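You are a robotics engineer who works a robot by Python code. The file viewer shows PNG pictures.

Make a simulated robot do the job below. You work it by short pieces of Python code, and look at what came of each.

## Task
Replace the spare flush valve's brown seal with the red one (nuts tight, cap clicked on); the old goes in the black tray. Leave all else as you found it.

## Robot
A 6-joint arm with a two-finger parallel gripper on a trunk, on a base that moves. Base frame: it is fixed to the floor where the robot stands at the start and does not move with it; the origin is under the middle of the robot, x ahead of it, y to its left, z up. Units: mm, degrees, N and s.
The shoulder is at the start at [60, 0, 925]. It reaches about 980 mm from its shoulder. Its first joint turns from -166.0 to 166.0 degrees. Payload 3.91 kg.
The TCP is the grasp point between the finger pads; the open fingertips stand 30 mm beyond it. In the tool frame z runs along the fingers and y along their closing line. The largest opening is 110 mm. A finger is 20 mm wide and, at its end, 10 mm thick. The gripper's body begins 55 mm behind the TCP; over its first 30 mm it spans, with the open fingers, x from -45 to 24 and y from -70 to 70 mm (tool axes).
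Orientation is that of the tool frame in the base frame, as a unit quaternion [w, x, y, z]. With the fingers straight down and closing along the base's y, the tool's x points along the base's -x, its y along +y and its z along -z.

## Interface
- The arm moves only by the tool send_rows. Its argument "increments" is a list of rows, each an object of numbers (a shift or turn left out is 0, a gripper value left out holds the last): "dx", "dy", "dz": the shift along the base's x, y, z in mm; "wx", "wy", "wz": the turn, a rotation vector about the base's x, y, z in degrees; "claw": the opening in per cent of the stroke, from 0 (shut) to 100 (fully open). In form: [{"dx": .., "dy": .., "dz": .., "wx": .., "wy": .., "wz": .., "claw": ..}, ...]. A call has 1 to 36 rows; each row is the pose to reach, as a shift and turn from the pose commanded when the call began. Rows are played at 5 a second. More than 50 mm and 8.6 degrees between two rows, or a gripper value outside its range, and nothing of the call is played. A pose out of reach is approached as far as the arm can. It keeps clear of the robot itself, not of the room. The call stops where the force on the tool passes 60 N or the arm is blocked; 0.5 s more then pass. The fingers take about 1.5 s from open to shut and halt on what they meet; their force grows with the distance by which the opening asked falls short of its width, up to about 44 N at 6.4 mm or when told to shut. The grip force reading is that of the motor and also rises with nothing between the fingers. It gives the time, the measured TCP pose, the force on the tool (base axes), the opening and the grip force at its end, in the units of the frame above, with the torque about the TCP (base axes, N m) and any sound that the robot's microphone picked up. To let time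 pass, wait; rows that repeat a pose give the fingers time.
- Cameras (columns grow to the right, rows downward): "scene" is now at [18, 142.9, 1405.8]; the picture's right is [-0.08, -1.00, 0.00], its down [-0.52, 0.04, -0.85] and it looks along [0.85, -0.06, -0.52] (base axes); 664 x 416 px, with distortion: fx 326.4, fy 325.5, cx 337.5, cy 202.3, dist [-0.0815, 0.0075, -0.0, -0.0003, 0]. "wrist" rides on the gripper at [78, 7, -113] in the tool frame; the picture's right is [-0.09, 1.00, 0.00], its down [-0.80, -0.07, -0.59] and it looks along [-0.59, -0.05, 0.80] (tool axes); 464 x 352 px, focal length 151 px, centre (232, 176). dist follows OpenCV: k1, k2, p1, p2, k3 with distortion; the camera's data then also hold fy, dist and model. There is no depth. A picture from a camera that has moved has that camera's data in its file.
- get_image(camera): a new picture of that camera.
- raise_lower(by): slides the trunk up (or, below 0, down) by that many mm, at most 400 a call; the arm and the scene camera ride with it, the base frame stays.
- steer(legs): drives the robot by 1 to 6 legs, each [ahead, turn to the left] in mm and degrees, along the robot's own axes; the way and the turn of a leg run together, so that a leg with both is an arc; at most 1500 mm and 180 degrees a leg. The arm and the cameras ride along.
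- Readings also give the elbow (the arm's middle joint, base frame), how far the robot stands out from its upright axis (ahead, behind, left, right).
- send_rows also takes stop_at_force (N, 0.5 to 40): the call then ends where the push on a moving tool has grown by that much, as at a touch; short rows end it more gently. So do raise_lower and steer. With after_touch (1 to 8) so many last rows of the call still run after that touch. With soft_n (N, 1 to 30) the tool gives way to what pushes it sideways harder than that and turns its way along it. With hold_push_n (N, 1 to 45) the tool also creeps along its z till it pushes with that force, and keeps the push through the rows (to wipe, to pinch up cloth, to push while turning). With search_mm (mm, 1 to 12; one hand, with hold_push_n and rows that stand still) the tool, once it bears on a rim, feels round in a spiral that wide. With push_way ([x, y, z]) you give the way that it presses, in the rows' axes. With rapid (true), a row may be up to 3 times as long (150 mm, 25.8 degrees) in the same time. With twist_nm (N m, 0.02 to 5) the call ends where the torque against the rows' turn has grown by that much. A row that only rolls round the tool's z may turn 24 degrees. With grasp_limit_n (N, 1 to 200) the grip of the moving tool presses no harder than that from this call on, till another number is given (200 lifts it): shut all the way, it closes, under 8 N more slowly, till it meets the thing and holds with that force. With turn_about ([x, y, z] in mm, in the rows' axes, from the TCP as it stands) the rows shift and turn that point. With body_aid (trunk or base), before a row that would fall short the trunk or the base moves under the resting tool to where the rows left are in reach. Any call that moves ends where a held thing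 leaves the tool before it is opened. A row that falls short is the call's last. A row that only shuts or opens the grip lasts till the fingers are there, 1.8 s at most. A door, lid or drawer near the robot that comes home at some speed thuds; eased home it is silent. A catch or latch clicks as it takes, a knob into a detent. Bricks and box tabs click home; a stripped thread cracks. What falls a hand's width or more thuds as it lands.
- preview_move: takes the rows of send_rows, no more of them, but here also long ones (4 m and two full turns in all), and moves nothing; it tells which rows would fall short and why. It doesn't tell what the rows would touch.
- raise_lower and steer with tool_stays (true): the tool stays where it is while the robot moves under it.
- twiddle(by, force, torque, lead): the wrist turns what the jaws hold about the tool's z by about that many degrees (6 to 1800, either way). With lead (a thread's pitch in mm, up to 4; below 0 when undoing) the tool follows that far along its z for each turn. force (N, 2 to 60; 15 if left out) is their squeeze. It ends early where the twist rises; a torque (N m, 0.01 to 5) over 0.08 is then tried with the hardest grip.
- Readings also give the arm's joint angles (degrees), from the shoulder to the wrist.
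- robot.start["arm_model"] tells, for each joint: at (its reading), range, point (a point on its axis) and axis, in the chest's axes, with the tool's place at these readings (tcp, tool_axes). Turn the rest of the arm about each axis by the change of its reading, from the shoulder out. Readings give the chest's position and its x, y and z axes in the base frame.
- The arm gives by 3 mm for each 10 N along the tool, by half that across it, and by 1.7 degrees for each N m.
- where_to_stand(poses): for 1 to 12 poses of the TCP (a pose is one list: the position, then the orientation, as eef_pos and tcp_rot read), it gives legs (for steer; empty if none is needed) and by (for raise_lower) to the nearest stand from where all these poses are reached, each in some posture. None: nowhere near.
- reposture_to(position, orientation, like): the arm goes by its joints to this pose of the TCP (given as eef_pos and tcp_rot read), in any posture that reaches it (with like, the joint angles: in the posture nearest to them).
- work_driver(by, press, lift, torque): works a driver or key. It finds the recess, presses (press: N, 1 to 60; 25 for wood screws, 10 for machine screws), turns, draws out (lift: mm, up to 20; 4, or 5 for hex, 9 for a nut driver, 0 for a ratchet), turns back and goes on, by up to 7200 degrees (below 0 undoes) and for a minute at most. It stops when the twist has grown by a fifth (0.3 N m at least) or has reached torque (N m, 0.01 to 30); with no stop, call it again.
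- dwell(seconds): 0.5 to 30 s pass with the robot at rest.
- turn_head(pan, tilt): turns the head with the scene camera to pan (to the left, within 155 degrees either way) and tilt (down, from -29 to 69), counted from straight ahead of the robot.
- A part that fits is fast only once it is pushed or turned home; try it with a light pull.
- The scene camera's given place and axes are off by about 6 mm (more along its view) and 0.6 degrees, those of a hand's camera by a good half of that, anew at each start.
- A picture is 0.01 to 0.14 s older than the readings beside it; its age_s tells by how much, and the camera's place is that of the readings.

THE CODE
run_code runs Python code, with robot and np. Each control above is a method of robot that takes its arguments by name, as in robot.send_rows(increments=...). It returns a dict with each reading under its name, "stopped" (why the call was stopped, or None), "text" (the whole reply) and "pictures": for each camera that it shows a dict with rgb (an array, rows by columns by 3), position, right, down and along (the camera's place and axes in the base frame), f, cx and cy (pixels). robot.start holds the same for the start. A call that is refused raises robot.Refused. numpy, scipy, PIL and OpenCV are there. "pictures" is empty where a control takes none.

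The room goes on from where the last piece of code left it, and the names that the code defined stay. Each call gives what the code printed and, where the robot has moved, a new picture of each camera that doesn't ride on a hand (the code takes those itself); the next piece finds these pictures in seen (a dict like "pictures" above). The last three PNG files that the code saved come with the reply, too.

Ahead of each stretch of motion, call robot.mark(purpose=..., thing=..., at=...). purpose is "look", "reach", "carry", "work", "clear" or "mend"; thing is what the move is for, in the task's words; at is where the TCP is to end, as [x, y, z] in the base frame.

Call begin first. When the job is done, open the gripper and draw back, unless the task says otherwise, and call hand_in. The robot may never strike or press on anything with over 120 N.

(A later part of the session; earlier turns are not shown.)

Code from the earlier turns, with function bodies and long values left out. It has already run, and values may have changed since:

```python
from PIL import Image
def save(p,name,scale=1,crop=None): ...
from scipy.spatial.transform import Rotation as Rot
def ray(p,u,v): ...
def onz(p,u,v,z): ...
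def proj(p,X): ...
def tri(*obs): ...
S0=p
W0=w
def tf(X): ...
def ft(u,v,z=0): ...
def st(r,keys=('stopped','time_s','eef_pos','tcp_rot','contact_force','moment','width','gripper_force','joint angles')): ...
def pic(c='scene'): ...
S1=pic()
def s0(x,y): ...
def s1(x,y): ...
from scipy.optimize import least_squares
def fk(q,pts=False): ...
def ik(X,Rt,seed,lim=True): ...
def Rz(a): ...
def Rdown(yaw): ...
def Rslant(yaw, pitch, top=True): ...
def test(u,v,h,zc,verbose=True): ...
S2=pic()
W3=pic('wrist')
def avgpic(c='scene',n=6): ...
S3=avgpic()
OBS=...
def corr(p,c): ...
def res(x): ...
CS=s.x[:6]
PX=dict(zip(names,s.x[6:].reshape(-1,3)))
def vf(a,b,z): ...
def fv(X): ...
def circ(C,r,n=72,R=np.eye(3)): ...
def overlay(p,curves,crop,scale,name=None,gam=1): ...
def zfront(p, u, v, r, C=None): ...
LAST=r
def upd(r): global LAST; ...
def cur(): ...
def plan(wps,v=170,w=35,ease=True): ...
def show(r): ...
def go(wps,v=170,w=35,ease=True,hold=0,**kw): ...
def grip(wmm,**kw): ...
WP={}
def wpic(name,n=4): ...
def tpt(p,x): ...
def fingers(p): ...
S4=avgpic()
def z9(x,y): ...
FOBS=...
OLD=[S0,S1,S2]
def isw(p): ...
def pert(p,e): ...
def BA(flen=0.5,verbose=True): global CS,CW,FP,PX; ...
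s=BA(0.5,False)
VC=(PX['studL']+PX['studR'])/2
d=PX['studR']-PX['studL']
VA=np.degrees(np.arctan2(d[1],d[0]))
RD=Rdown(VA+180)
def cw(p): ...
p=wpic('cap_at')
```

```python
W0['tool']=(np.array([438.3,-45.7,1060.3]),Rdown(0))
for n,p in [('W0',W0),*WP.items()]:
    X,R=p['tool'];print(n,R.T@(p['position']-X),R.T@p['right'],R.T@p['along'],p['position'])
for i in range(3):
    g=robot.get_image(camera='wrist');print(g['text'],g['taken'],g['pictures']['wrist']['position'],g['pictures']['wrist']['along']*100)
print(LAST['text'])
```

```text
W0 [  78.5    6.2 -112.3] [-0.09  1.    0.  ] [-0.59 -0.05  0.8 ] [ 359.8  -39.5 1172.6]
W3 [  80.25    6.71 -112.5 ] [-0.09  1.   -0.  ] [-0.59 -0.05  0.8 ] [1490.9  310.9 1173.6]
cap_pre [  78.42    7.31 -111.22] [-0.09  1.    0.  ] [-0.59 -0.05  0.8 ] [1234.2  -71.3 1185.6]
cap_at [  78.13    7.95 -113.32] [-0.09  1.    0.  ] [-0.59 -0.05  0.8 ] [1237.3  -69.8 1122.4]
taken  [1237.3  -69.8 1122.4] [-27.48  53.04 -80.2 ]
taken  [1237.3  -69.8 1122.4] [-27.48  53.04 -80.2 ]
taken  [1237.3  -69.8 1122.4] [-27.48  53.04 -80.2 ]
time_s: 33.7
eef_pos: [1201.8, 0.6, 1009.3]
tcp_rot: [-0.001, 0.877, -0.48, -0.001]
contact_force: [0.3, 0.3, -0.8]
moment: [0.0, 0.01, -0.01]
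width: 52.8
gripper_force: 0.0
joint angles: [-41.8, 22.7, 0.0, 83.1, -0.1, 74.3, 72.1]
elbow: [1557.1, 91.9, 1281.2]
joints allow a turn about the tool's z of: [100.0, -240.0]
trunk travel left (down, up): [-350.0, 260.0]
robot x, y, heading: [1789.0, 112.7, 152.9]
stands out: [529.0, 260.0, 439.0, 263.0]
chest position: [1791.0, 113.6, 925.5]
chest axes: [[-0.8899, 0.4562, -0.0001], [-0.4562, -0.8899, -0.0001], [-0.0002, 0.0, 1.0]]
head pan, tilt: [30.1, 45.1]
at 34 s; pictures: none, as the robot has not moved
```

```python
MR=np.array([[-0.0872,0.9962,0.],[0,0,0],[-0.5933,-0.0519,0.8033]]);MR[1]=np.cross(MR[2],MR[0])
MR=Rot.from_matrix(MR.T).as_matrix();MP=np.array([78.4,6.9,-112.7])
def toolavg(p):
    X,R=p['tool'];Rc=np.stack([p['right'],p['down'],p['along']],1)@MR.T
    Rm=Rot.from_matrix([R,Rot.from_matrix(Rc).as_matrix()]).mean().as_matrix()
    return (X+p['position']-Rm@MP)/2,Rm
def wcam(T,c=None):
    c=CW if c is None else c
    X,R=T;Rc=R@MR
    return corr(dict(position=X+R@MP,right=Rc[:,0],down=Rc[:,1],along=Rc[:,2],f=150.8,cx=232.,cy=176.),c)
def pT(T,e): return T[0]+e[:3],Rot.from_rotvec(np.radians(e[3:6])).as_matrix()@T[1]
for p in WP.values(): p['T0']=toolavg(p);p['T']=p['T0']
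S4['same']=WP['cap_pre']
p=WP['cap_at']
def z7(x,y): return (p,170+x/7,40+y/7)
OBS['studR']+=[z7(420,427)];OBS['studL']+=[z7(486,1089)];OBS['B']+=[z7(168,173)];OBS['C']+=[z7(671,108)];OBS['A']+=[z7(297,800)]
FOBS+=[(p,1,-1,0,*z7(261,783)[1:]),(p,-1,-1,0,*z7(284,888)[1:]),(p,1,1,0,*z7(635,748)[1:]),(p,-1,1,0,*z7(632,860)[1:])]
def BA(verbose=True):
    global CS,CW,PX,FP
    names=list(OBS);X0=np.array([PX[n] if n in PX else tri(*[(cw(p),u,v) for p,u,v in OBS[n]])[0] for n in names])
    WL=[]
    for p in [o[0] for n in names for o in OBS[n]]+[f[0] for f in FOBS]:
        if isw(p) and not any(p is q for q in WL): WL.append(p)
    n0=27+6*len(WL)
    def res(x):
        r=[x[:3]/5,x[3:6]/.5,x[6:9]/3,x[9:12]/.35,[x[12]/.3,x[13]/0.5,x[14]/0.5],x[15:27]/np.tile([3,3,.7,.2],3),x[27:n0]/np.tile([.55,.55,.55,.08,.08,.08],len(WL))]
        X=x[n0:].reshape(-1,3);cam={};T={}
        for i,p in enumerate(WL): T[id(p)]=pT(p['T0'],x[27+6*i:33+6*i]);cam[id(p)]=wcam(T[id(p)],x[6:12])
        def cm(p):
            if id(p) not in cam:
                q=corr(p,x[:6])
                for i,o in enumerate(OLD):
                    if p is o: q=pert(q,x[15+4*i:19+4*i])
                cam[id(p)]=q
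            return cam[id(p)]
        for n,Xi in zip(names,X):
            for p,u,v in OBS[n]: r.append((proj(cm(p),Xi)-[u,v])/(0.2 if isw(p) and n[:4]=='stud' else 0.35 if n[0]!='t' else 0.6))
        for p,sx,sy,o,u,v in FOBS:
            Xt,Rt=T[id(p.get('same',p))]
            r.append((proj(cm(p),Xt+Rt@[sx*(10+x[14]),sy*(p['width']/2+o+x[13]),30+x[12]])-[u,v])/(0.3 if isw(p) else 0.7))
        return np.concatenate(r)
    x0=np.r_[CS,CW,FP,np.zeros(n0-15),X0.ravel()]
    s=least_squares(res,x0,loss='soft_l1',f_scale=2,x_scale=1,max_nfev=25)
    CS,CW,FP=s.x[:6],s.x[6:12],s.x[12:15];PX=dict(zip(names,s.x[n0:].reshape(-1,3)))
    for i,p in enumerate(WL): p['T']=pT(p['T0'],s.x[27+6*i:33+6*i])
    sd=np.sqrt(np.diag(np.linalg.inv(s.jac.T@s.jac)))
    if verbose:
        print('CS',CS,'CW',CW,'FP',FP,'rms',np.sqrt(np.mean(s.fun[n0:]**2)),'max',np.abs(s.fun).max());print('sd',sd[:15])
        for i,p in enumerate(WL): print([k for k in WP if WP[k] is p],fv(p['T'][0]),s.x[27+6*i:33+6*i])
        for i,n in enumerate(names):
            if n[0]!='t': print(n,fv(PX[n]),sd[n0+3*i:n0+3+3*i])
    return s
def cw(p):
    if not isw(p): return corr(p,CS)
    q=wcam(p['T']);q['rgb']=p['rgb'];return q
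def tpt(p,x): X,R=p.get('T',p['tool']);return X+np.atleast_2d(x)@R.T
def wpic(name,n=4):
    p=avgpic('wrist',n);p['tool']=meas();p['width']=LAST['width'];p['T0']=toolavg(p);p['T']=p['T0'];p['cmd']=cur();WP[name]=p;return p
s=BA()
```

```text
CS [-1.1   4.28  2.63 -0.02  0.26  0.35] CW [-2.08 -2.72  2.57 -0.14 -0.2   0.22] FP [-0.05  0.84 -0.47] rms 0.5184194035237071 max 1.9518278466624193
sd [1.87 1.06 2.37 0.07 0.14 0.13 0.38 0.47 0.86 0.15 0.12 0.1  0.3  0.21 0.12]
['cap_pre'] [  -0.54   -2.31 1073.63] [-0.11  0.16 -0.18 -0.01  0.01  0.03]
['cap_at'] [   0.44    1.34 1009.75] [ 0.1  -0.27  0.15 -0.   -0.01 -0.03]
['W3'] [-176.42  378.82 1061.06] [-0.25  0.14  0.08  0.01  0.02 -0.03]
studL [-54.1   -0.15 981.27] [0.51 0.62 0.89]
studR [ 55.07   0.28 981.33] [0.45 0.5  0.95]
A [-83.35  58.45 809.27] [0.76 0.69 1.16]
B [ 83.59  59.2  810.14] [0.72 0.69 1.16]
C [ 84.58 -58.69 808.33] [0.73 0.73 1.48]
D [-83.29 -59.74 809.17] [0.89 0.78 1.32]
red [ 371.09 -313.37  810.34] [1.65 1.83 1.33]
cardTL [-187.87 -267.86 1062.95] [1.38 1.16 0.95]
cardTR [ 225.04 -320.41 1063.39] [1.59 1.52 1.01]
at 34 s; pictures: none, as the robot has not moved
```

```python
VC=(PX['studL']+PX['studR'])/2;VC[2]=0
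d=PX['studR']-PX['studL'];VA=np.degrees(np.arctan2(d[1],d[0]));RD=Rdown(VA+180);SP=np.linalg.norm(d)/2;print(VC,VA,SP)
def meas():
    q=LAST['tcp_rot'];return np.array(LAST['eef_pos'],float),Rot.from_quat([q[1],q[2],q[3],q[0]]).as_matrix()
BEL=WP['cap_at']['T']
def cur(): return BEL[0].copy(),BEL[1].copy()
def show(r):
    X,R=meas();F=Rz(VA).T@np.array(r['contact_force'])
    print('t',r['time_s'],'stop',r['stopped'],'meas',fv(X),'bel',fv(BEL[0]),'drot',np.degrees(Rot.from_matrix(Rz(VA).T@R@BEL[1].T@Rz(VA)).as_rotvec()),'F',F,'M',Rz(VA).T@np.array(r['moment']),'w',r['width'],'g',r['gripper_force'],'q',r['joint angles'])
    known=('time_s','eef_pos','tcp_rot','contact_force','moment','width','gripper_force','joint angles','elbow','trunk travel','robot x','stands out','chest','head pan','joints allow')
    for l in r['text'].split('\n'):
        if not l.startswith(known): print('   >>',l)
def send(rows,**kw):
    global BEL
    X0,R0=cur()
    r=upd(robot.send_rows(increments=rows,**kw));l=rows[-1]
    X=X0+[l.get(k,0) for k in('dx','dy','dz')];R=Rot.from_rotvec(np.radians([l.get(k,0) for k in('wx','wy','wz')])).as_matrix()@R0
    Xm,Rm=meas()
    if r['stopped'] or np.linalg.norm(Xm-X)>6 or any(k in kw for k in('soft_n','hold_push_n','search_mm')):
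        BEL=(Xm,R if Rot.from_matrix(Rm@R.T).magnitude()<np.radians(.6) else Rm);print('   (belief reset)')
    else: BEL=(X,R)
    show(r);return r
def go(wps,v=170,w=35,ease=True,hold=0,**kw):
    rows=plan(wps,v,w,ease);rows+= [dict(rows[-1])]*hold
    return send(rows,**kw)
def grip(wmm,**kw): return send([{'claw':wmm/1.1}],**kw)
robot.mark(purpose='work',thing='cap (pull off)',at=list(vf(0,0,1050)))
r=go([(vf(0,0,1009.7),RD,46)],v=20)
r=grip(0)
p=wpic('cap_held')
r=go([(vf(0,0,1034),RD,None)],v=20,stop_at_force=35)
p=wpic('cap_up');save(p,'w.png',6,(150,50,320,210))
save(pic(),'s.png',7,(320,90,430,260))
```

```text
[1200.4    -0.55    0.  ] -57.006878418499056 54.58494912066996
t 34.4 stop None meas [  -0.97    0.99 1010.8 ] bel [  -0.     0.  1009.7] drot [-0.15 -0.21  0.13] F [0.39 0.23 0.6 ] M [-0.01  0.01 -0.01] w 46.6 g 0.1 q [-41.6, 22.8, 0.0, 82.9, 0.4, 74.3, 71.3]
t 35.4 stop None meas [  -0.8     0.52 1011.3 ] bel [  -0.     0.  1009.7] drot [-0.09 -0.31  0.03] F [0.03 0.22 1.8 ] M [-0.    0.01  0.01] w 36.7 g 43.9 q [-41.6, 22.8, 0.0, 82.8, 0.4, 74.4, 71.3]
   >> mean force: [0.16, -0.07, 0.27]
t 37.4 stop None meas [  -0.49    0.44 1033.3 ] bel [  -0.    0. 1034.] drot [-0.09 -0.31  0.03] F [-0.13 -0.39  0.5 ] M [ 0.04 -0.01 -0.01] w 36.7 g 44.0 q [-41.6, 22.3, 0.0, 79.9, 0.4, 77.8, 71.3]
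   >> heard: pop
at 37 s; pictures: scene, w.png, s.png
```

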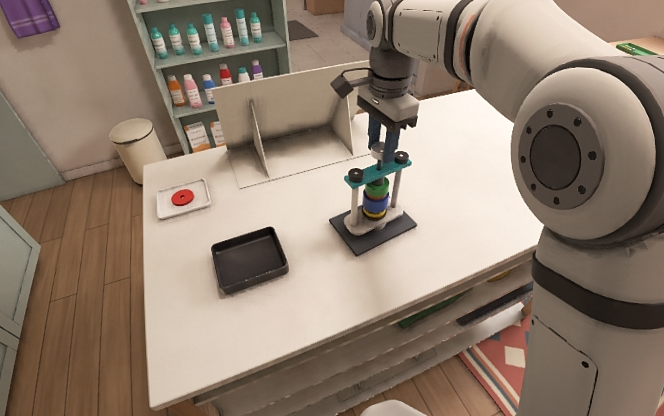

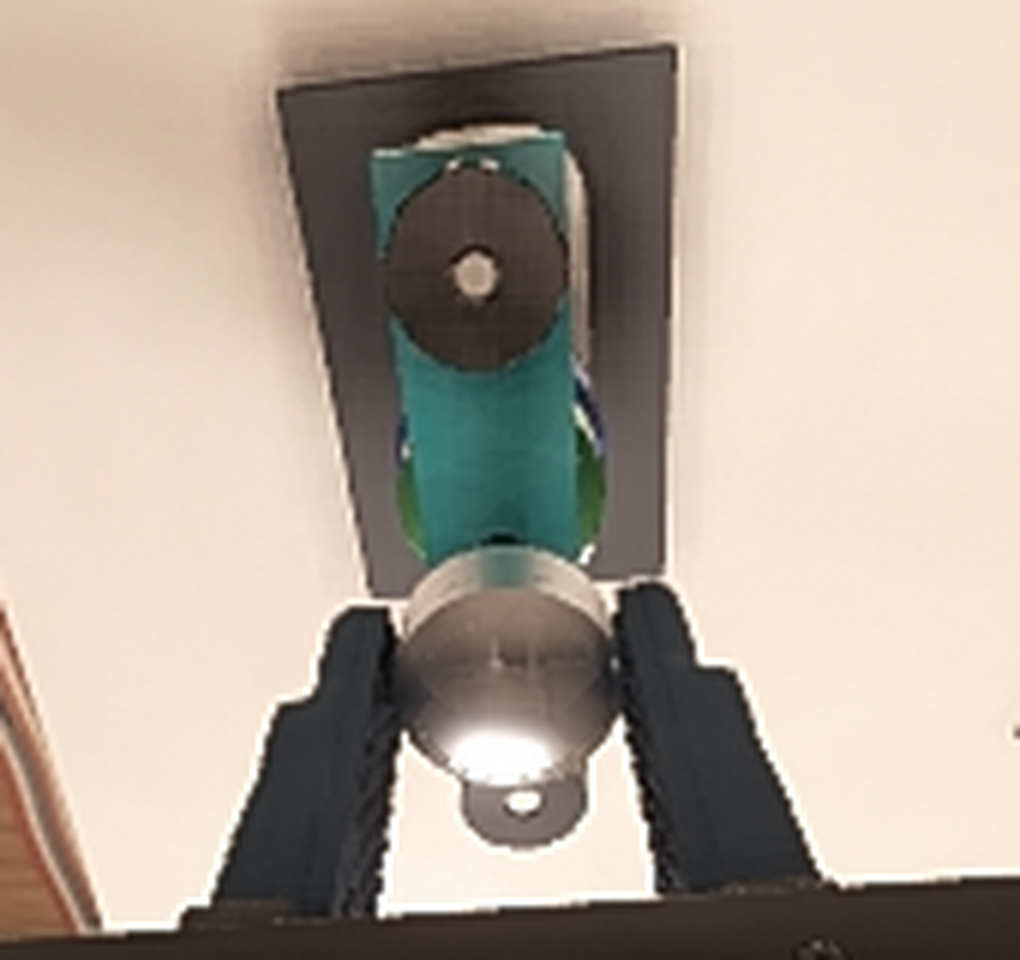

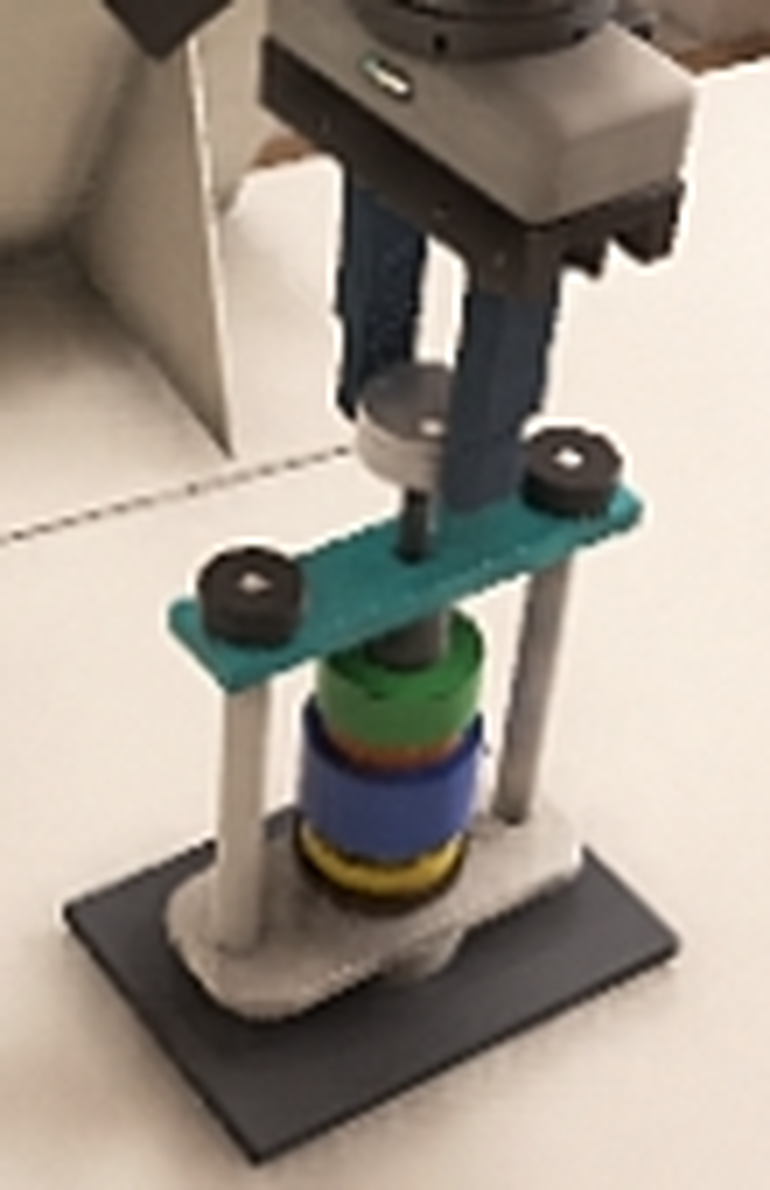

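```python
SPOT={'cap':(-90,120),'nutR':(-145,120),'nutL':(-200,120),'bridge':(-210,40),'tube':(-170,-50)}
a,b=SPOT['cap']
robot.mark(purpose='carry',thing='cap',at=list(vf(a,b,829)))
r=go([(vf(-25,45,1040),RD,None),(vf(-70,100,1000),RD,None),(vf(a,b,930),RD,None),(vf(a,b,838),RD,None)],v=190)
p=wpic('cap_low')
r=go([(vf(a,b,824),RD,None)],v=10,ease=False,stop_at_force=3)
p=wpic('cap_down');save(p,'w.png',3)
print(fv(p['T'][0]))
```

```text
t 39.9 stop None meas [-90.8  120.47 837.6 ] bel [-90. 120. 838.] drot [-0.09 -0.31  0.03] F [-0.13 -1.11 -0.5 ] M [ 0.02 -0.01 -0.02] w 36.7 g 44.0 q [-27.0, 23.9, 0.0, 110.7, 0.5, 45.6, 56.4]
   (belief reset)
t 41.6 stop stopped in row 6: the force on the tool changed by as much as was asked; the commanded pose now lies on the row's line, as far along as the tool got meas [-91.01 120.13 830.8 ] bel [-91.01 120.13 830.8 ] drot [-0.09 -0.31  0.03] F [ 0.11 -0.19  1.2 ] M [ 0.02  0.01 -0.01] w 36.7 g 44.7 q [-26.9, 24.5, 0.0, 111.1, 0.5, 44.5, 56.4]
   >> stopped in row 6: the force on the tool changed by as much as was asked; the commanded pose now lies on the row's line, as far along as the tool got
[-90.46 120.95 830.02]
at 42 s; pictures: scene, w.png
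```

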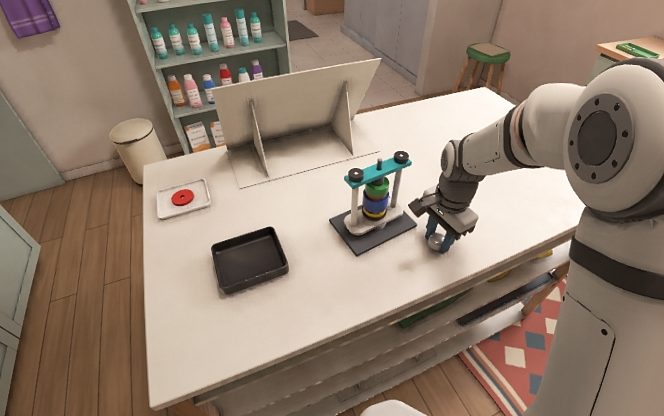

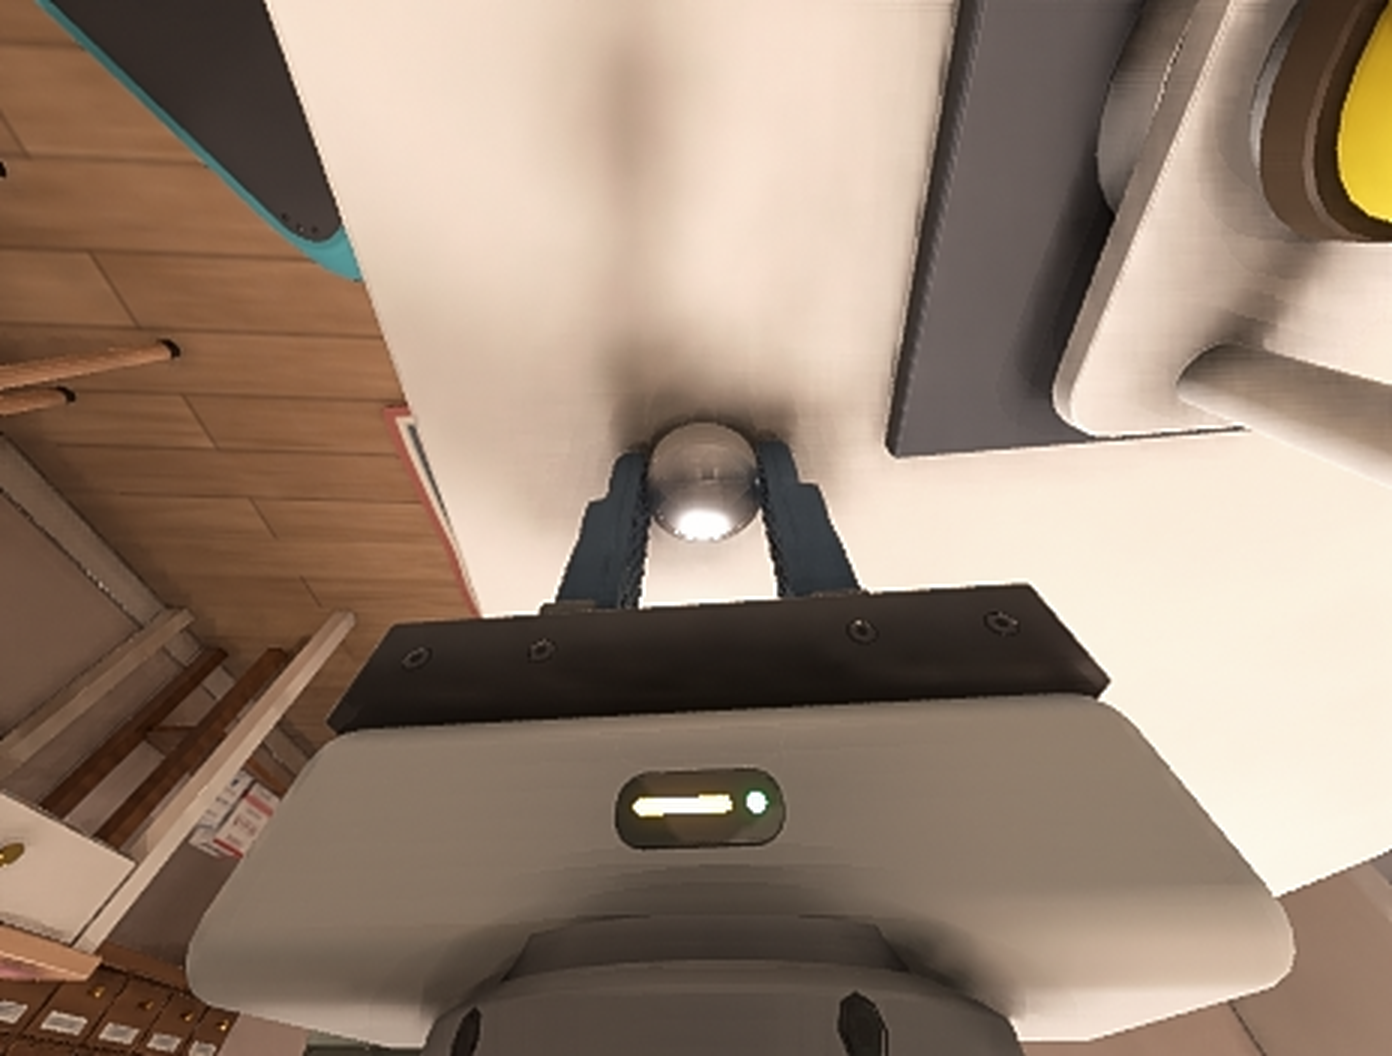

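```python
BEL=(vf(-90,120,830.2),RD);REC={'cap_spot':cur()}
def send(rows,**kw):
    global BEL
    X0,R0=cur()
    r=upd(robot.send_rows(increments=rows,**kw));l=rows[-1]
    X=X0+[l.get(k,0) for k in('dx','dy','dz')];R=Rot.from_rotvec(np.radians([l.get(k,0) for k in('wx','wy','wz')])).as_matrix()@R0
    Xm,Rm=meas();Rk=R if Rot.from_matrix(Rm@R.T).magnitude()<np.radians(.7) else Rm
    if r['stopped'] and "row's line" in r['stopped']:
        P=[X0]+[X0+[l.get(k,0) for k in('dx','dy','dz')] for l in rows];best=None
        Xm=(Xm+pic('wrist')['position']-Rm@MP)/2
        for A_,B_ in zip(P[:-1],P[1:]):
            d=B_-A_;f=np.clip((Xm-A_)@d/max(d@d,1e-9),0,1);Q=A_+f*d
            if best is None or np.linalg.norm(Q-Xm)<np.linalg.norm(best-Xm): best=Q
        BEL=(best,Rk)
    elif r['stopped'] or np.linalg.norm(Xm-X)>6 or any(k in kw for k in('soft_n','hold_push_n','search_mm')):
        BEL=(Xm,Rk);print('   (belief reset)')
    else: BEL=(X,R)
    show(r);return r
def Z(n,x0,y0,s): return lambda x,y:(WP[n],x0+x/s,y0+y/s)
z9=Z('cap_pre',180,50,9);z7=Z('cap_at',170,40,7);z6=Z('cap_up',150,50,6)
OBS['br++']=[z9(297,207),z7(277,267),z6(372,153),(S3,325+27.5,145+41.3),(S2,350+568/9,100+388/9)]
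OBS['br+-']=[z9(537,183),z7(538,231),z6(562,131),(S3,325+19.3,145+32),(S2,350+443/9,100+395/9)]
OBS['studR']+=[z6(475,273)];OBS['studL']+=[z6(522,801)];OBS['B']+=[z6(277,92)];OBS['C']+=[z6(677,44)];OBS['A']+=[z6(372,598)]
OBS['A']+=[(WP['cap_down'],897/3,457/3)]
s=BA()
```

```text
CS [-0.56  4.21  3.13 -0.01  0.24  0.33] CW [-2.16 -2.99  2.57 -0.24 -0.17  0.2 ] FP [-0.05  0.83 -0.47] rms 0.5251417136067309 max 2.1000529710852334
sd [1.7  1.   2.06 0.07 0.13 0.12 0.32 0.41 0.81 0.13 0.1  0.09 0.3  0.2  0.12]
['cap_pre'] [  -0.89   -2.19 1073.74] [ 0.13  0.14 -0.07 -0.01  0.01  0.03]
['cap_at'] [  -0.08    1.44 1009.75] [ 0.22 -0.15  0.15 -0.    0.   -0.06]
['cap_up'] [  -0.76    0.04 1034.06] [-0.65  0.23  0.14  0.01 -0.01  0.04]
['W3'] [-175.44  379.41 1061.07] [-0.3   0.14  0.09  0.01  0.03 -0.04]
['cap_down'] [-90.01 120.97 829.76] [ 0.26 -0.37 -0.26  0.   -0.01  0.01]
studL [-54.6    0.25 981.38] [0.47 0.56 0.86]
studR [ 54.61   0.18 981.5 ] [0.4  0.44 0.91]
A [-83.89  58.75 809.83] [0.57 0.53 1.  ]
B [ 82.98  58.88 810.33] [0.6  0.59 1.05]
C [ 83.5  -59.03 808.46] [0.65 0.63 1.4 ]
D [-84.11 -59.39 809.54] [0.86 0.73 1.2 ]
red [ 369.03 -314.4   810.64] [1.54 1.62 1.24]
cardTL [-189.26 -266.91 1063.02] [1.3  1.11 0.92]
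cardTR [ 223.07 -320.98 1063.49] [1.52 1.4  0.98]
br++ [ 71.31  15.7  967.59] [0.44 0.47 0.99]
br+- [ 71.39 -15.44 967.77] [0.45 0.48 1.04]
at 42 s; pictures: none, as the robot has not moved
```

```python
robot.mark(purpose='clear',thing='cap',at=list(vf(-90,120,900)))
r=grip(52)
robot.mark(purpose='reach',thing='first nut',at=list(vf(SP,0,1001)))
r=go([(vf(-90,120,900),RD,None),(vf(-70,110,990),RD,42),(vf(0,55,1045),RD,None),(vf(SP-8,8,1045),RD,None),(vf(SP,0,1022),RD,None)],v=190)
p=wpic('nutR_pre')
def valve_curves(): return [[PX[k]] for k in('A','B','C','D','studL','studR','br++','br+-')]
overlay(cw(p),valve_curves()+[circ(vf(SP,0,980),14),circ(vf(0,0,993),4)]+fingers(p),(170,80,300,205),8,'o1.png',0.8)
```

```text
t 42.4 stop None meas [-91.07 120.05 830.8 ] bel [-90.  120.  830.2] drot [ 0.06 -0.36  0.03] F [-0.41 -0.09  1.1 ] M [0.04 0.01 0.01] w 52.0 g 0.0 q [-26.9, 24.5, 0.0, 111.0, 0.4, 44.6, 56.4]
   >> mean force: [-0.15, -0.33, 0.97]
t 45.3 stop None meas [  55.44    1.2  1021.2 ] bel [  54.58    0.   1022.  ] drot [ 0.06 -0.36  0.03] F [-0.41 -0.81 -0.3 ] M [-0.   -0.02  0.  ] w 42.1 g 0.0 q [-47.1, 20.4, 0.0, 84.9, 0.3, 74.8, 76.8]
at 45 s; pictures: scene, o1.png
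```

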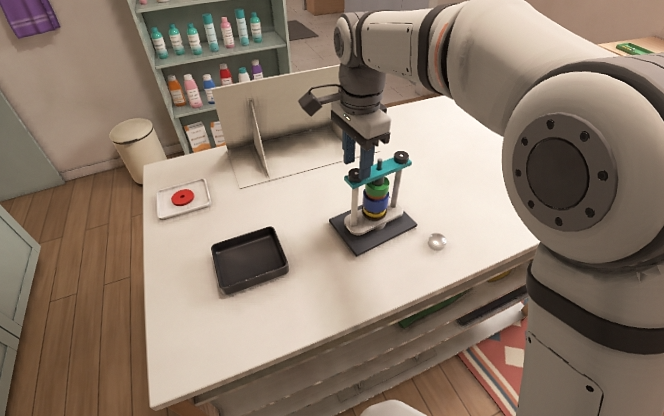

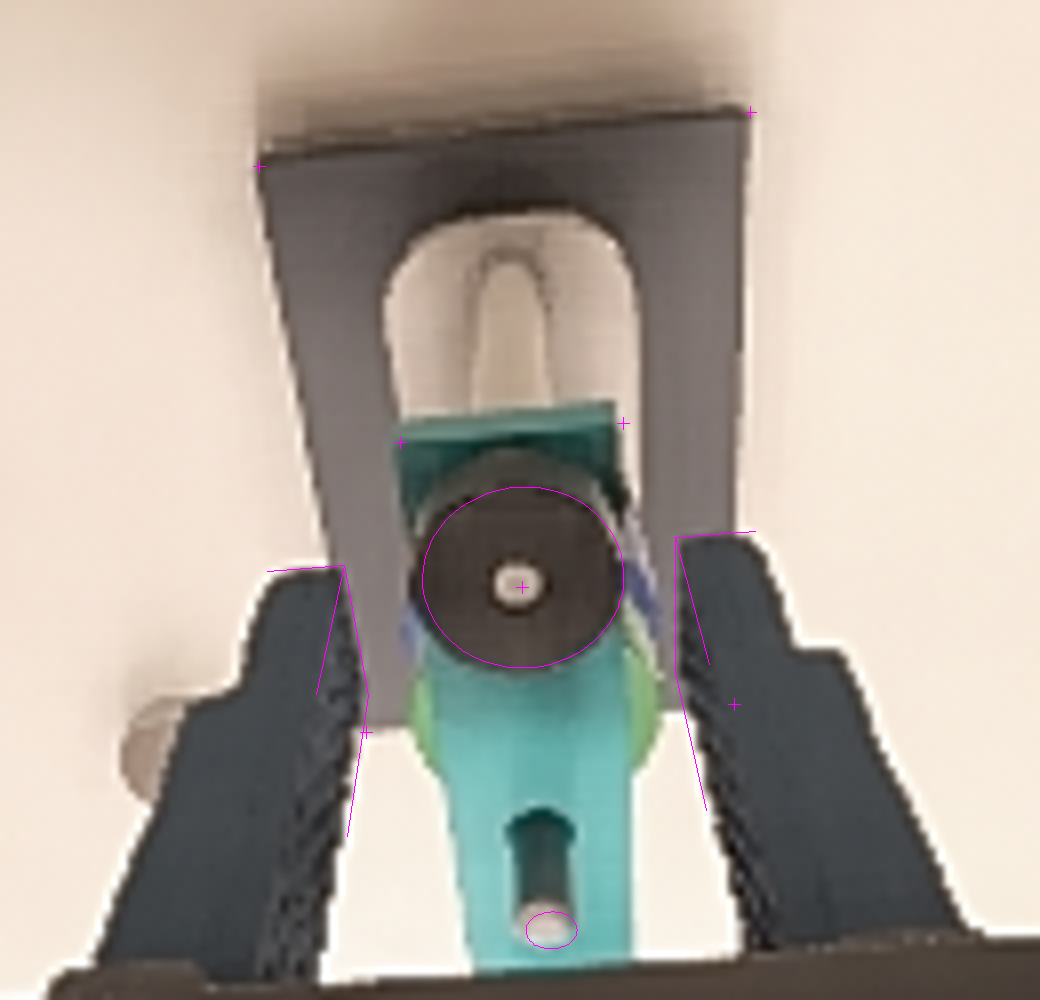

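```python
def loc(p,obs,prior=None,sp=0.8,sr=0.1):
    T0=p['T0'] if prior is None else prior
    def res(e):
        c=wcam(pT(T0,e))
        return np.concatenate([e[:3]/sp,e[3:]/sr]+[(proj(c,PX[n] if isinstance(n,str) else n)-[u,v])/sg for n,(_,u,v),sg in obs])
    s=least_squares(res,np.zeros(6),loss='soft_l1',f_scale=2);p['T']=pT(T0,s.x)
    print('loc',fv(p['T'][0]),'read',fv(p['T0'][0]),'cmd',fv(p['cmd'][0]) if 'cmd' in p else None,'res',s.fun[6:].round(1));return p['T']
z8=Z('nutR_pre',170,80,8)
ob=[('studR',z8(518,584),.2),('B',z8(258,163),.4),('C',z8(749,113),.4),('br++',z8(398,443),.4),('br+-',z8(617,423),.4),('A',z8(362,730),.5)]
for n,o,_ in ob: OBS[n].append(o)
s=BA()
T=WP['nutR_pre']['T'];print(np.degrees(Rot.from_matrix(Rz(VA).T@T[1]@RD.T@Rz(VA)).as_rotvec()))
print(fv(onz(cw(WP['nutR_pre']),*z8(545,925)[1:],993)))
```

```text
CS [-0.62  4.23  3.38 -0.01  0.25  0.34] CW [-2.22 -3.07  2.56 -0.26 -0.14  0.18] FP [-0.05  0.83 -0.46] rms 0.5259902959425469 max 1.9745598926822694
sd [1.68 0.97 2.02 0.07 0.13 0.12 0.32 0.4  0.8  0.12 0.1  0.09 0.3  0.2  0.12]
['cap_pre'] [  -0.82   -2.08 1073.7 ] [ 0.25  0.14 -0.11 -0.02  0.01  0.02]
['cap_at'] [  -0.03    1.55 1009.69] [ 0.33 -0.13  0.1  -0.01  0.   -0.06]
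['cap_up'] [  -0.7     0.15 1034.02] [-0.53  0.24  0.1   0.   -0.02  0.03]
['nutR_pre'] [  54.53    0.8  1021.31] [-0.41 -0.1   0.17  0.01  0.01  0.03]
['W3'] [-175.45  379.42 1061.05] [-0.31  0.16  0.08  0.01  0.03 -0.04]
['cap_down'] [-90.01 121.04 829.73] [ 0.32 -0.33 -0.29  0.   -0.01  0.01]
studL [-54.55   0.33 981.36] [0.45 0.55 0.86]
studR [ 54.65   0.31 981.3 ] [0.37 0.42 0.85]
A [-83.79  58.91 809.92] [0.55 0.53 0.98]
B [ 83.01  58.92 810.3 ] [0.56 0.55 1.03]
C [ 83.46 -58.92 808.59] [0.61 0.58 1.38]
D [-84.03 -59.29 809.66] [0.84 0.71 1.19]
red [ 368.82 -314.27  810.68] [1.51 1.57 1.22]
cardTL [-189.2  -266.67 1062.96] [1.27 1.1  0.91]
cardTR [ 222.92 -320.82 1063.43] [1.5  1.36 0.97]
br++ [ 71.33  15.78 967.77] [0.4  0.44 0.95]
br+- [ 71.44 -15.23 967.94] [0.42 0.45 0.98]
[ 0.04 -0.38  0.05]
[  0.95   0.51 993.  ]
at 45 s; pictures: none, as the robot has not moved
```

```python
VC=(PX['studL']+PX['studR'])/2;VC[2]=0
BEL=WP['nutR_pre']['T']
r=go([(vf(SP,0,1000.7),RD,37)],v=60)
p=wpic('nutR_at');REC['nutR_seat']=cur()
robot.mark(purpose='work',thing='first nut (undo)',at=list(vf(SP,0,1003)))
r=upd(robot.twiddle(by=-360,force=20,torque=1.0,lead=-1.5));show(r)
p=wpic('nutR_1')
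im=[overlay(cw(WP[n]),valve_curves()+[circ(vf(SP,0,980),14)],(180,90,290,205),6,None,0.8) for n in('nutR_at','nutR_1')]
Image.fromarray(np.hstack(im)).save('o1.png')
save(pic(),'s.png',7,(310,90,430,260))
```

```text
t 46.2 stop None meas [  51.89   -1.38 1001.1 ] bel [  54.59   -0.   1000.7 ] drot [-0.2  -0.11  0.03] F [ 0.42 -0.63  0.2 ] M [0.04 0.   0.03] w 37.0 g 0.0 q [-47.1, 20.8, 0.0, 87.3, 0.2, 71.5, 76.8]
t 69.3 stop None meas [  54.     -1.08 1001.9 ] bel [  54.59   -0.   1000.7 ] drot [ -0.24   0.07 179.88] F [-0.49 -1.12  0.2 ] M [0.01 0.   0.01] w 45.0 g 0.1 q [-47.2, 20.8, 0.0, 87.2, 0.2, 71.8, -102.9]
   >> mean force: [-0.02, 0.08, 0.3]
   >> fingers rolled: -360.0
   >> strokes: 3
at 69 s; pictures: scene, o1.png, s.png
```

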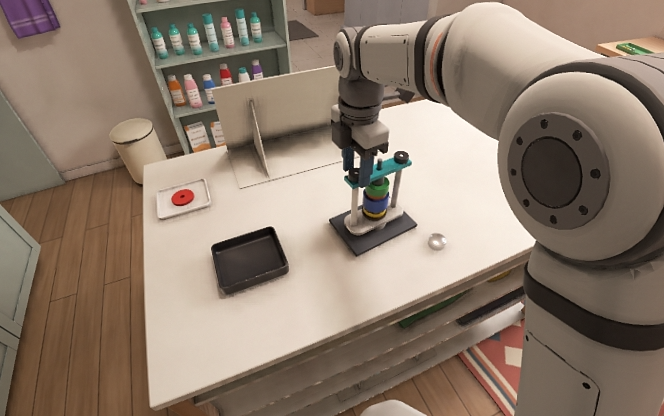

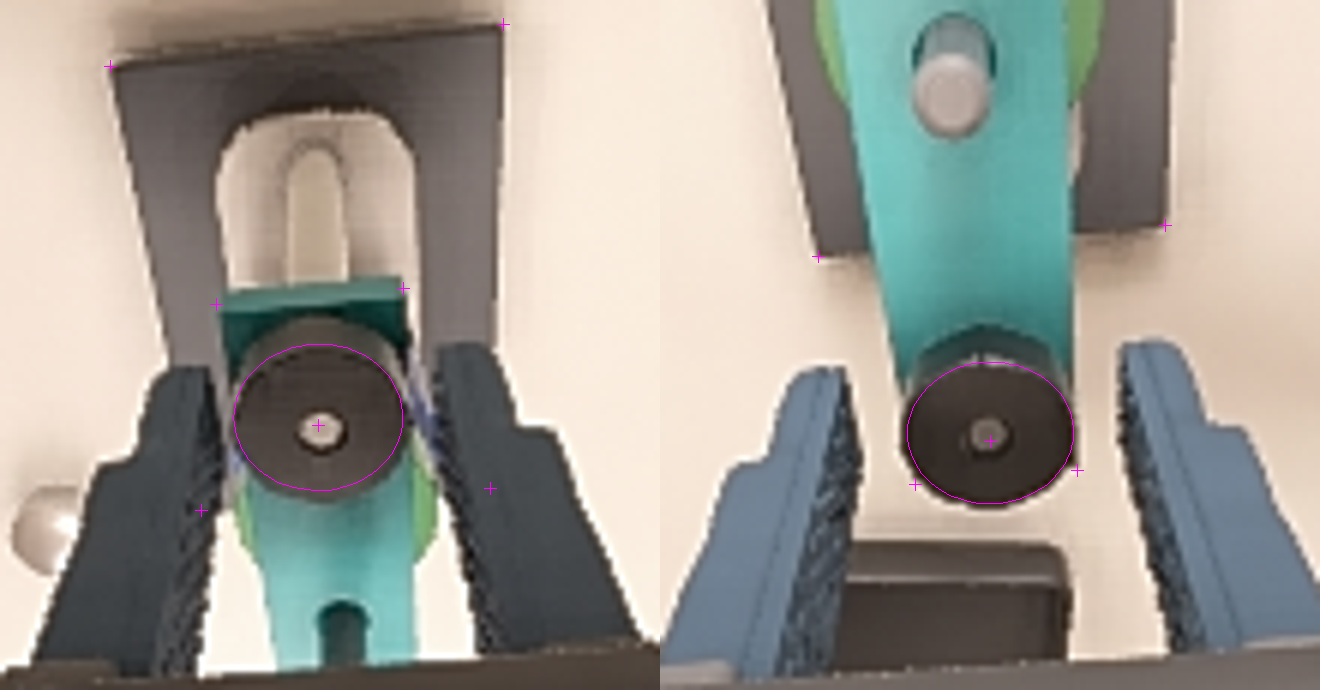

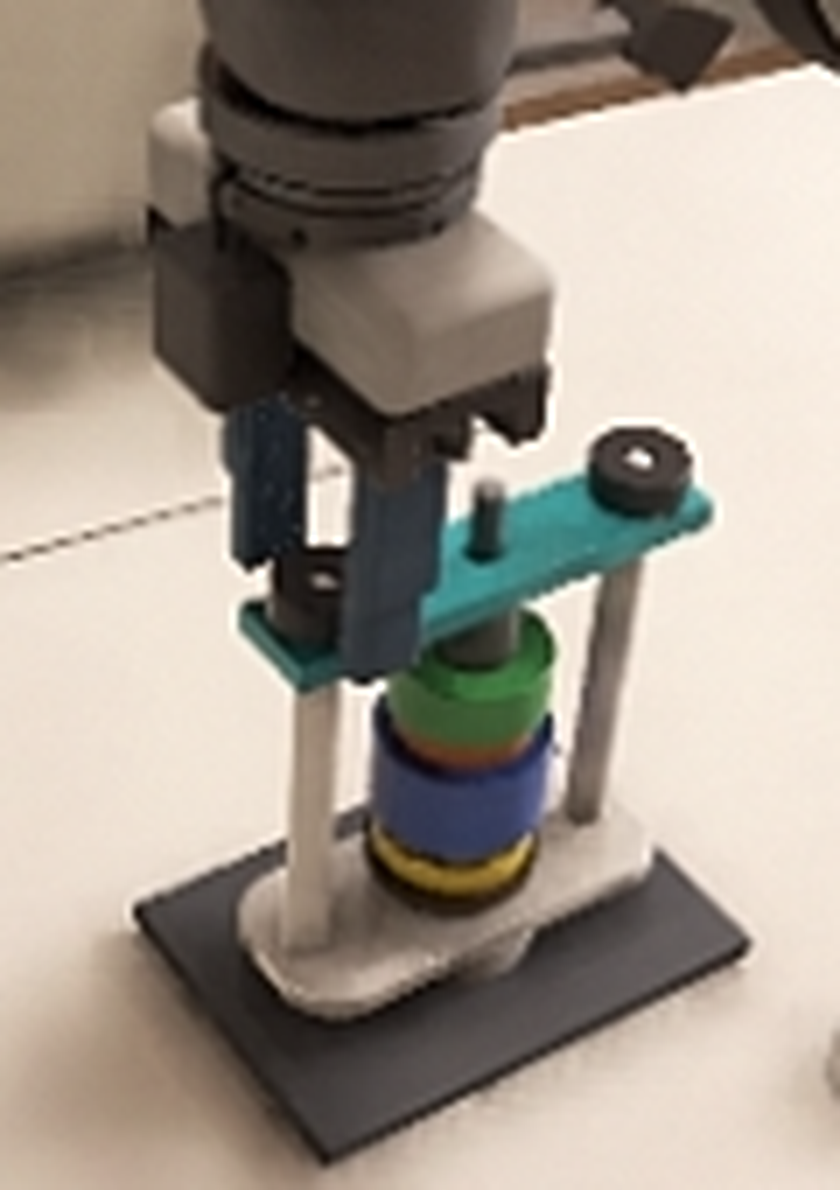

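```python
im=[overlay(cw(WP[n]),[],(213,133,253,183),17,None,0.5) for n in('nutR_at','nutR_1')]
Image.fromarray(np.hstack(im)).save('o1.png')
overlay(cw(WP['nutR_1']),[],(190,20,280,145),9,'o2.png',0.8)
```

```text
at 69 s; pictures: o1.png, o2.png
```

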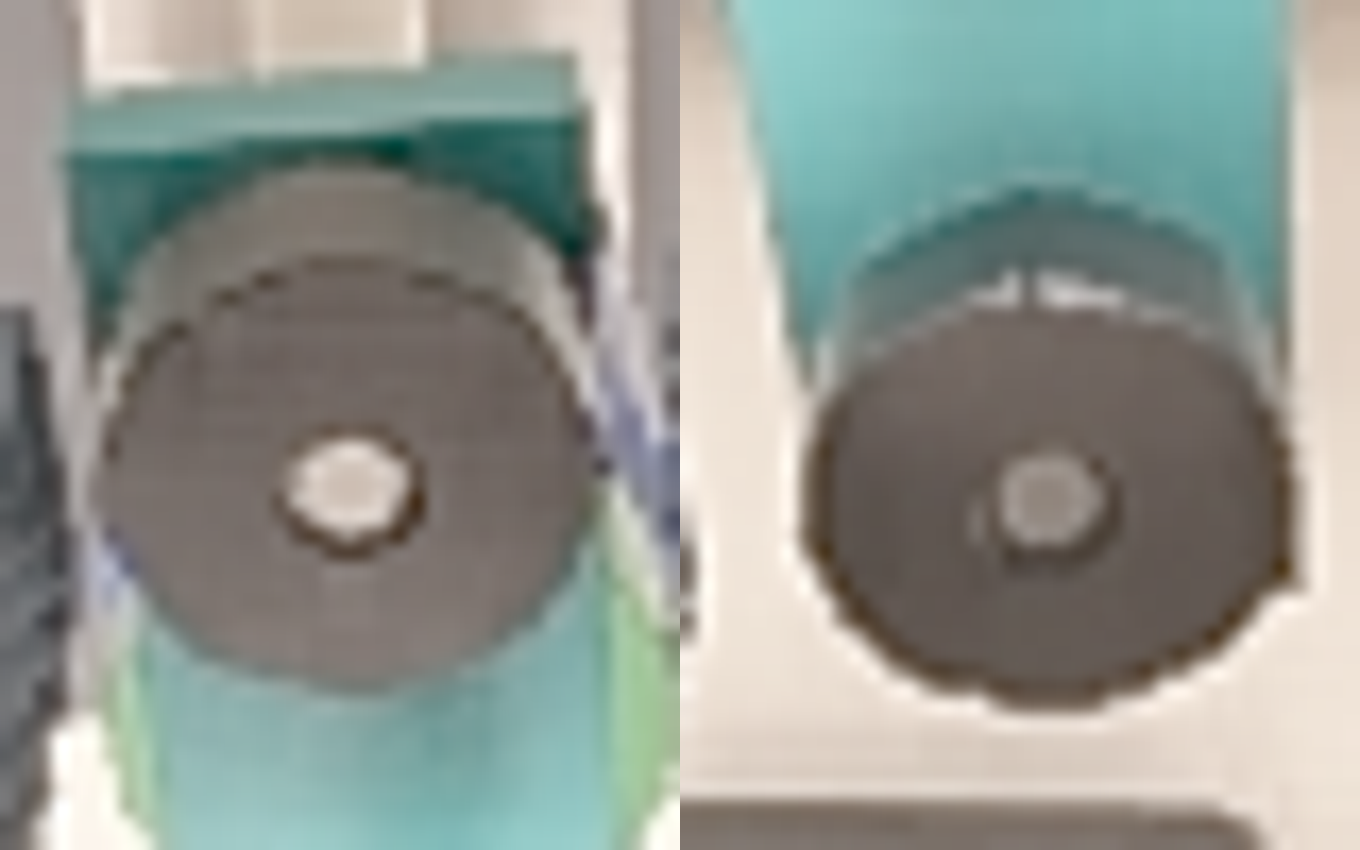

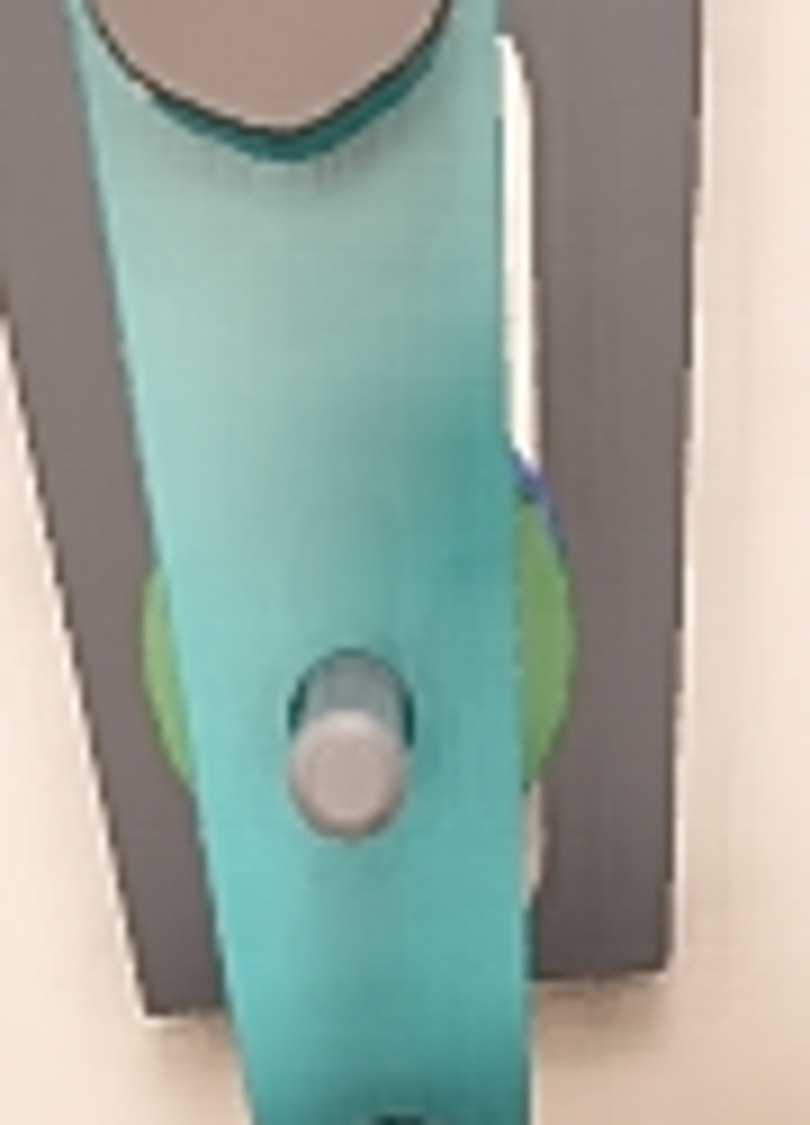

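```python
za=Z('nutR_at',213,133,17);zb=Z('nutR_1',213,133,17);zc=Z('nutR_1',190,20,9);zd=Z('nutR_at',180,90,6)
OBS['studR']+=[za(350,485),zb(1049-680,497)];OBS['br++']+=[za(62,158),zb(1300-680,585)];OBS['br+-']+=[za(588,118)]
OBS['B']+=[zd(112,70),zc(670,968)];OBS['C']+=[zd(503,25),zc(144,1016)]
OBS['rod']=[zc(348,776),Z('nutR_pre',170,80,8)(545,927)];PX['rod']=vf(0,0,993)
r=upd(robot.twiddle(by=-1800,force=15,lead=-1.5));show(r)
p=wpic('nutR_2')
overlay(cw(p),[],(160,60,310,205),7,'o1.png',0.7)
save(pic(),'s.png',7,(310,90,430,260))
```

```text
t 128.1 stop it has come off its thread and is still held meas [  54.79   -0.04 1011.5 ] bel [  54.59   -0.   1000.7 ] drot [   0.19   -0.06 -129.3 ] F [-0.31  0.08  0.6 ] M [ 0.01 -0.01  0.01] w 28.9 g 12.8 q [-47.3, 20.6, 0.0, 86.1, 0.2, 73.3, -153.6]
   >> fingers rolled: -770.0
   >> strokes: 5
   >> stopped: it has come off its thread and is still held
at 128 s; pictures: scene, o1.png, s.png
```

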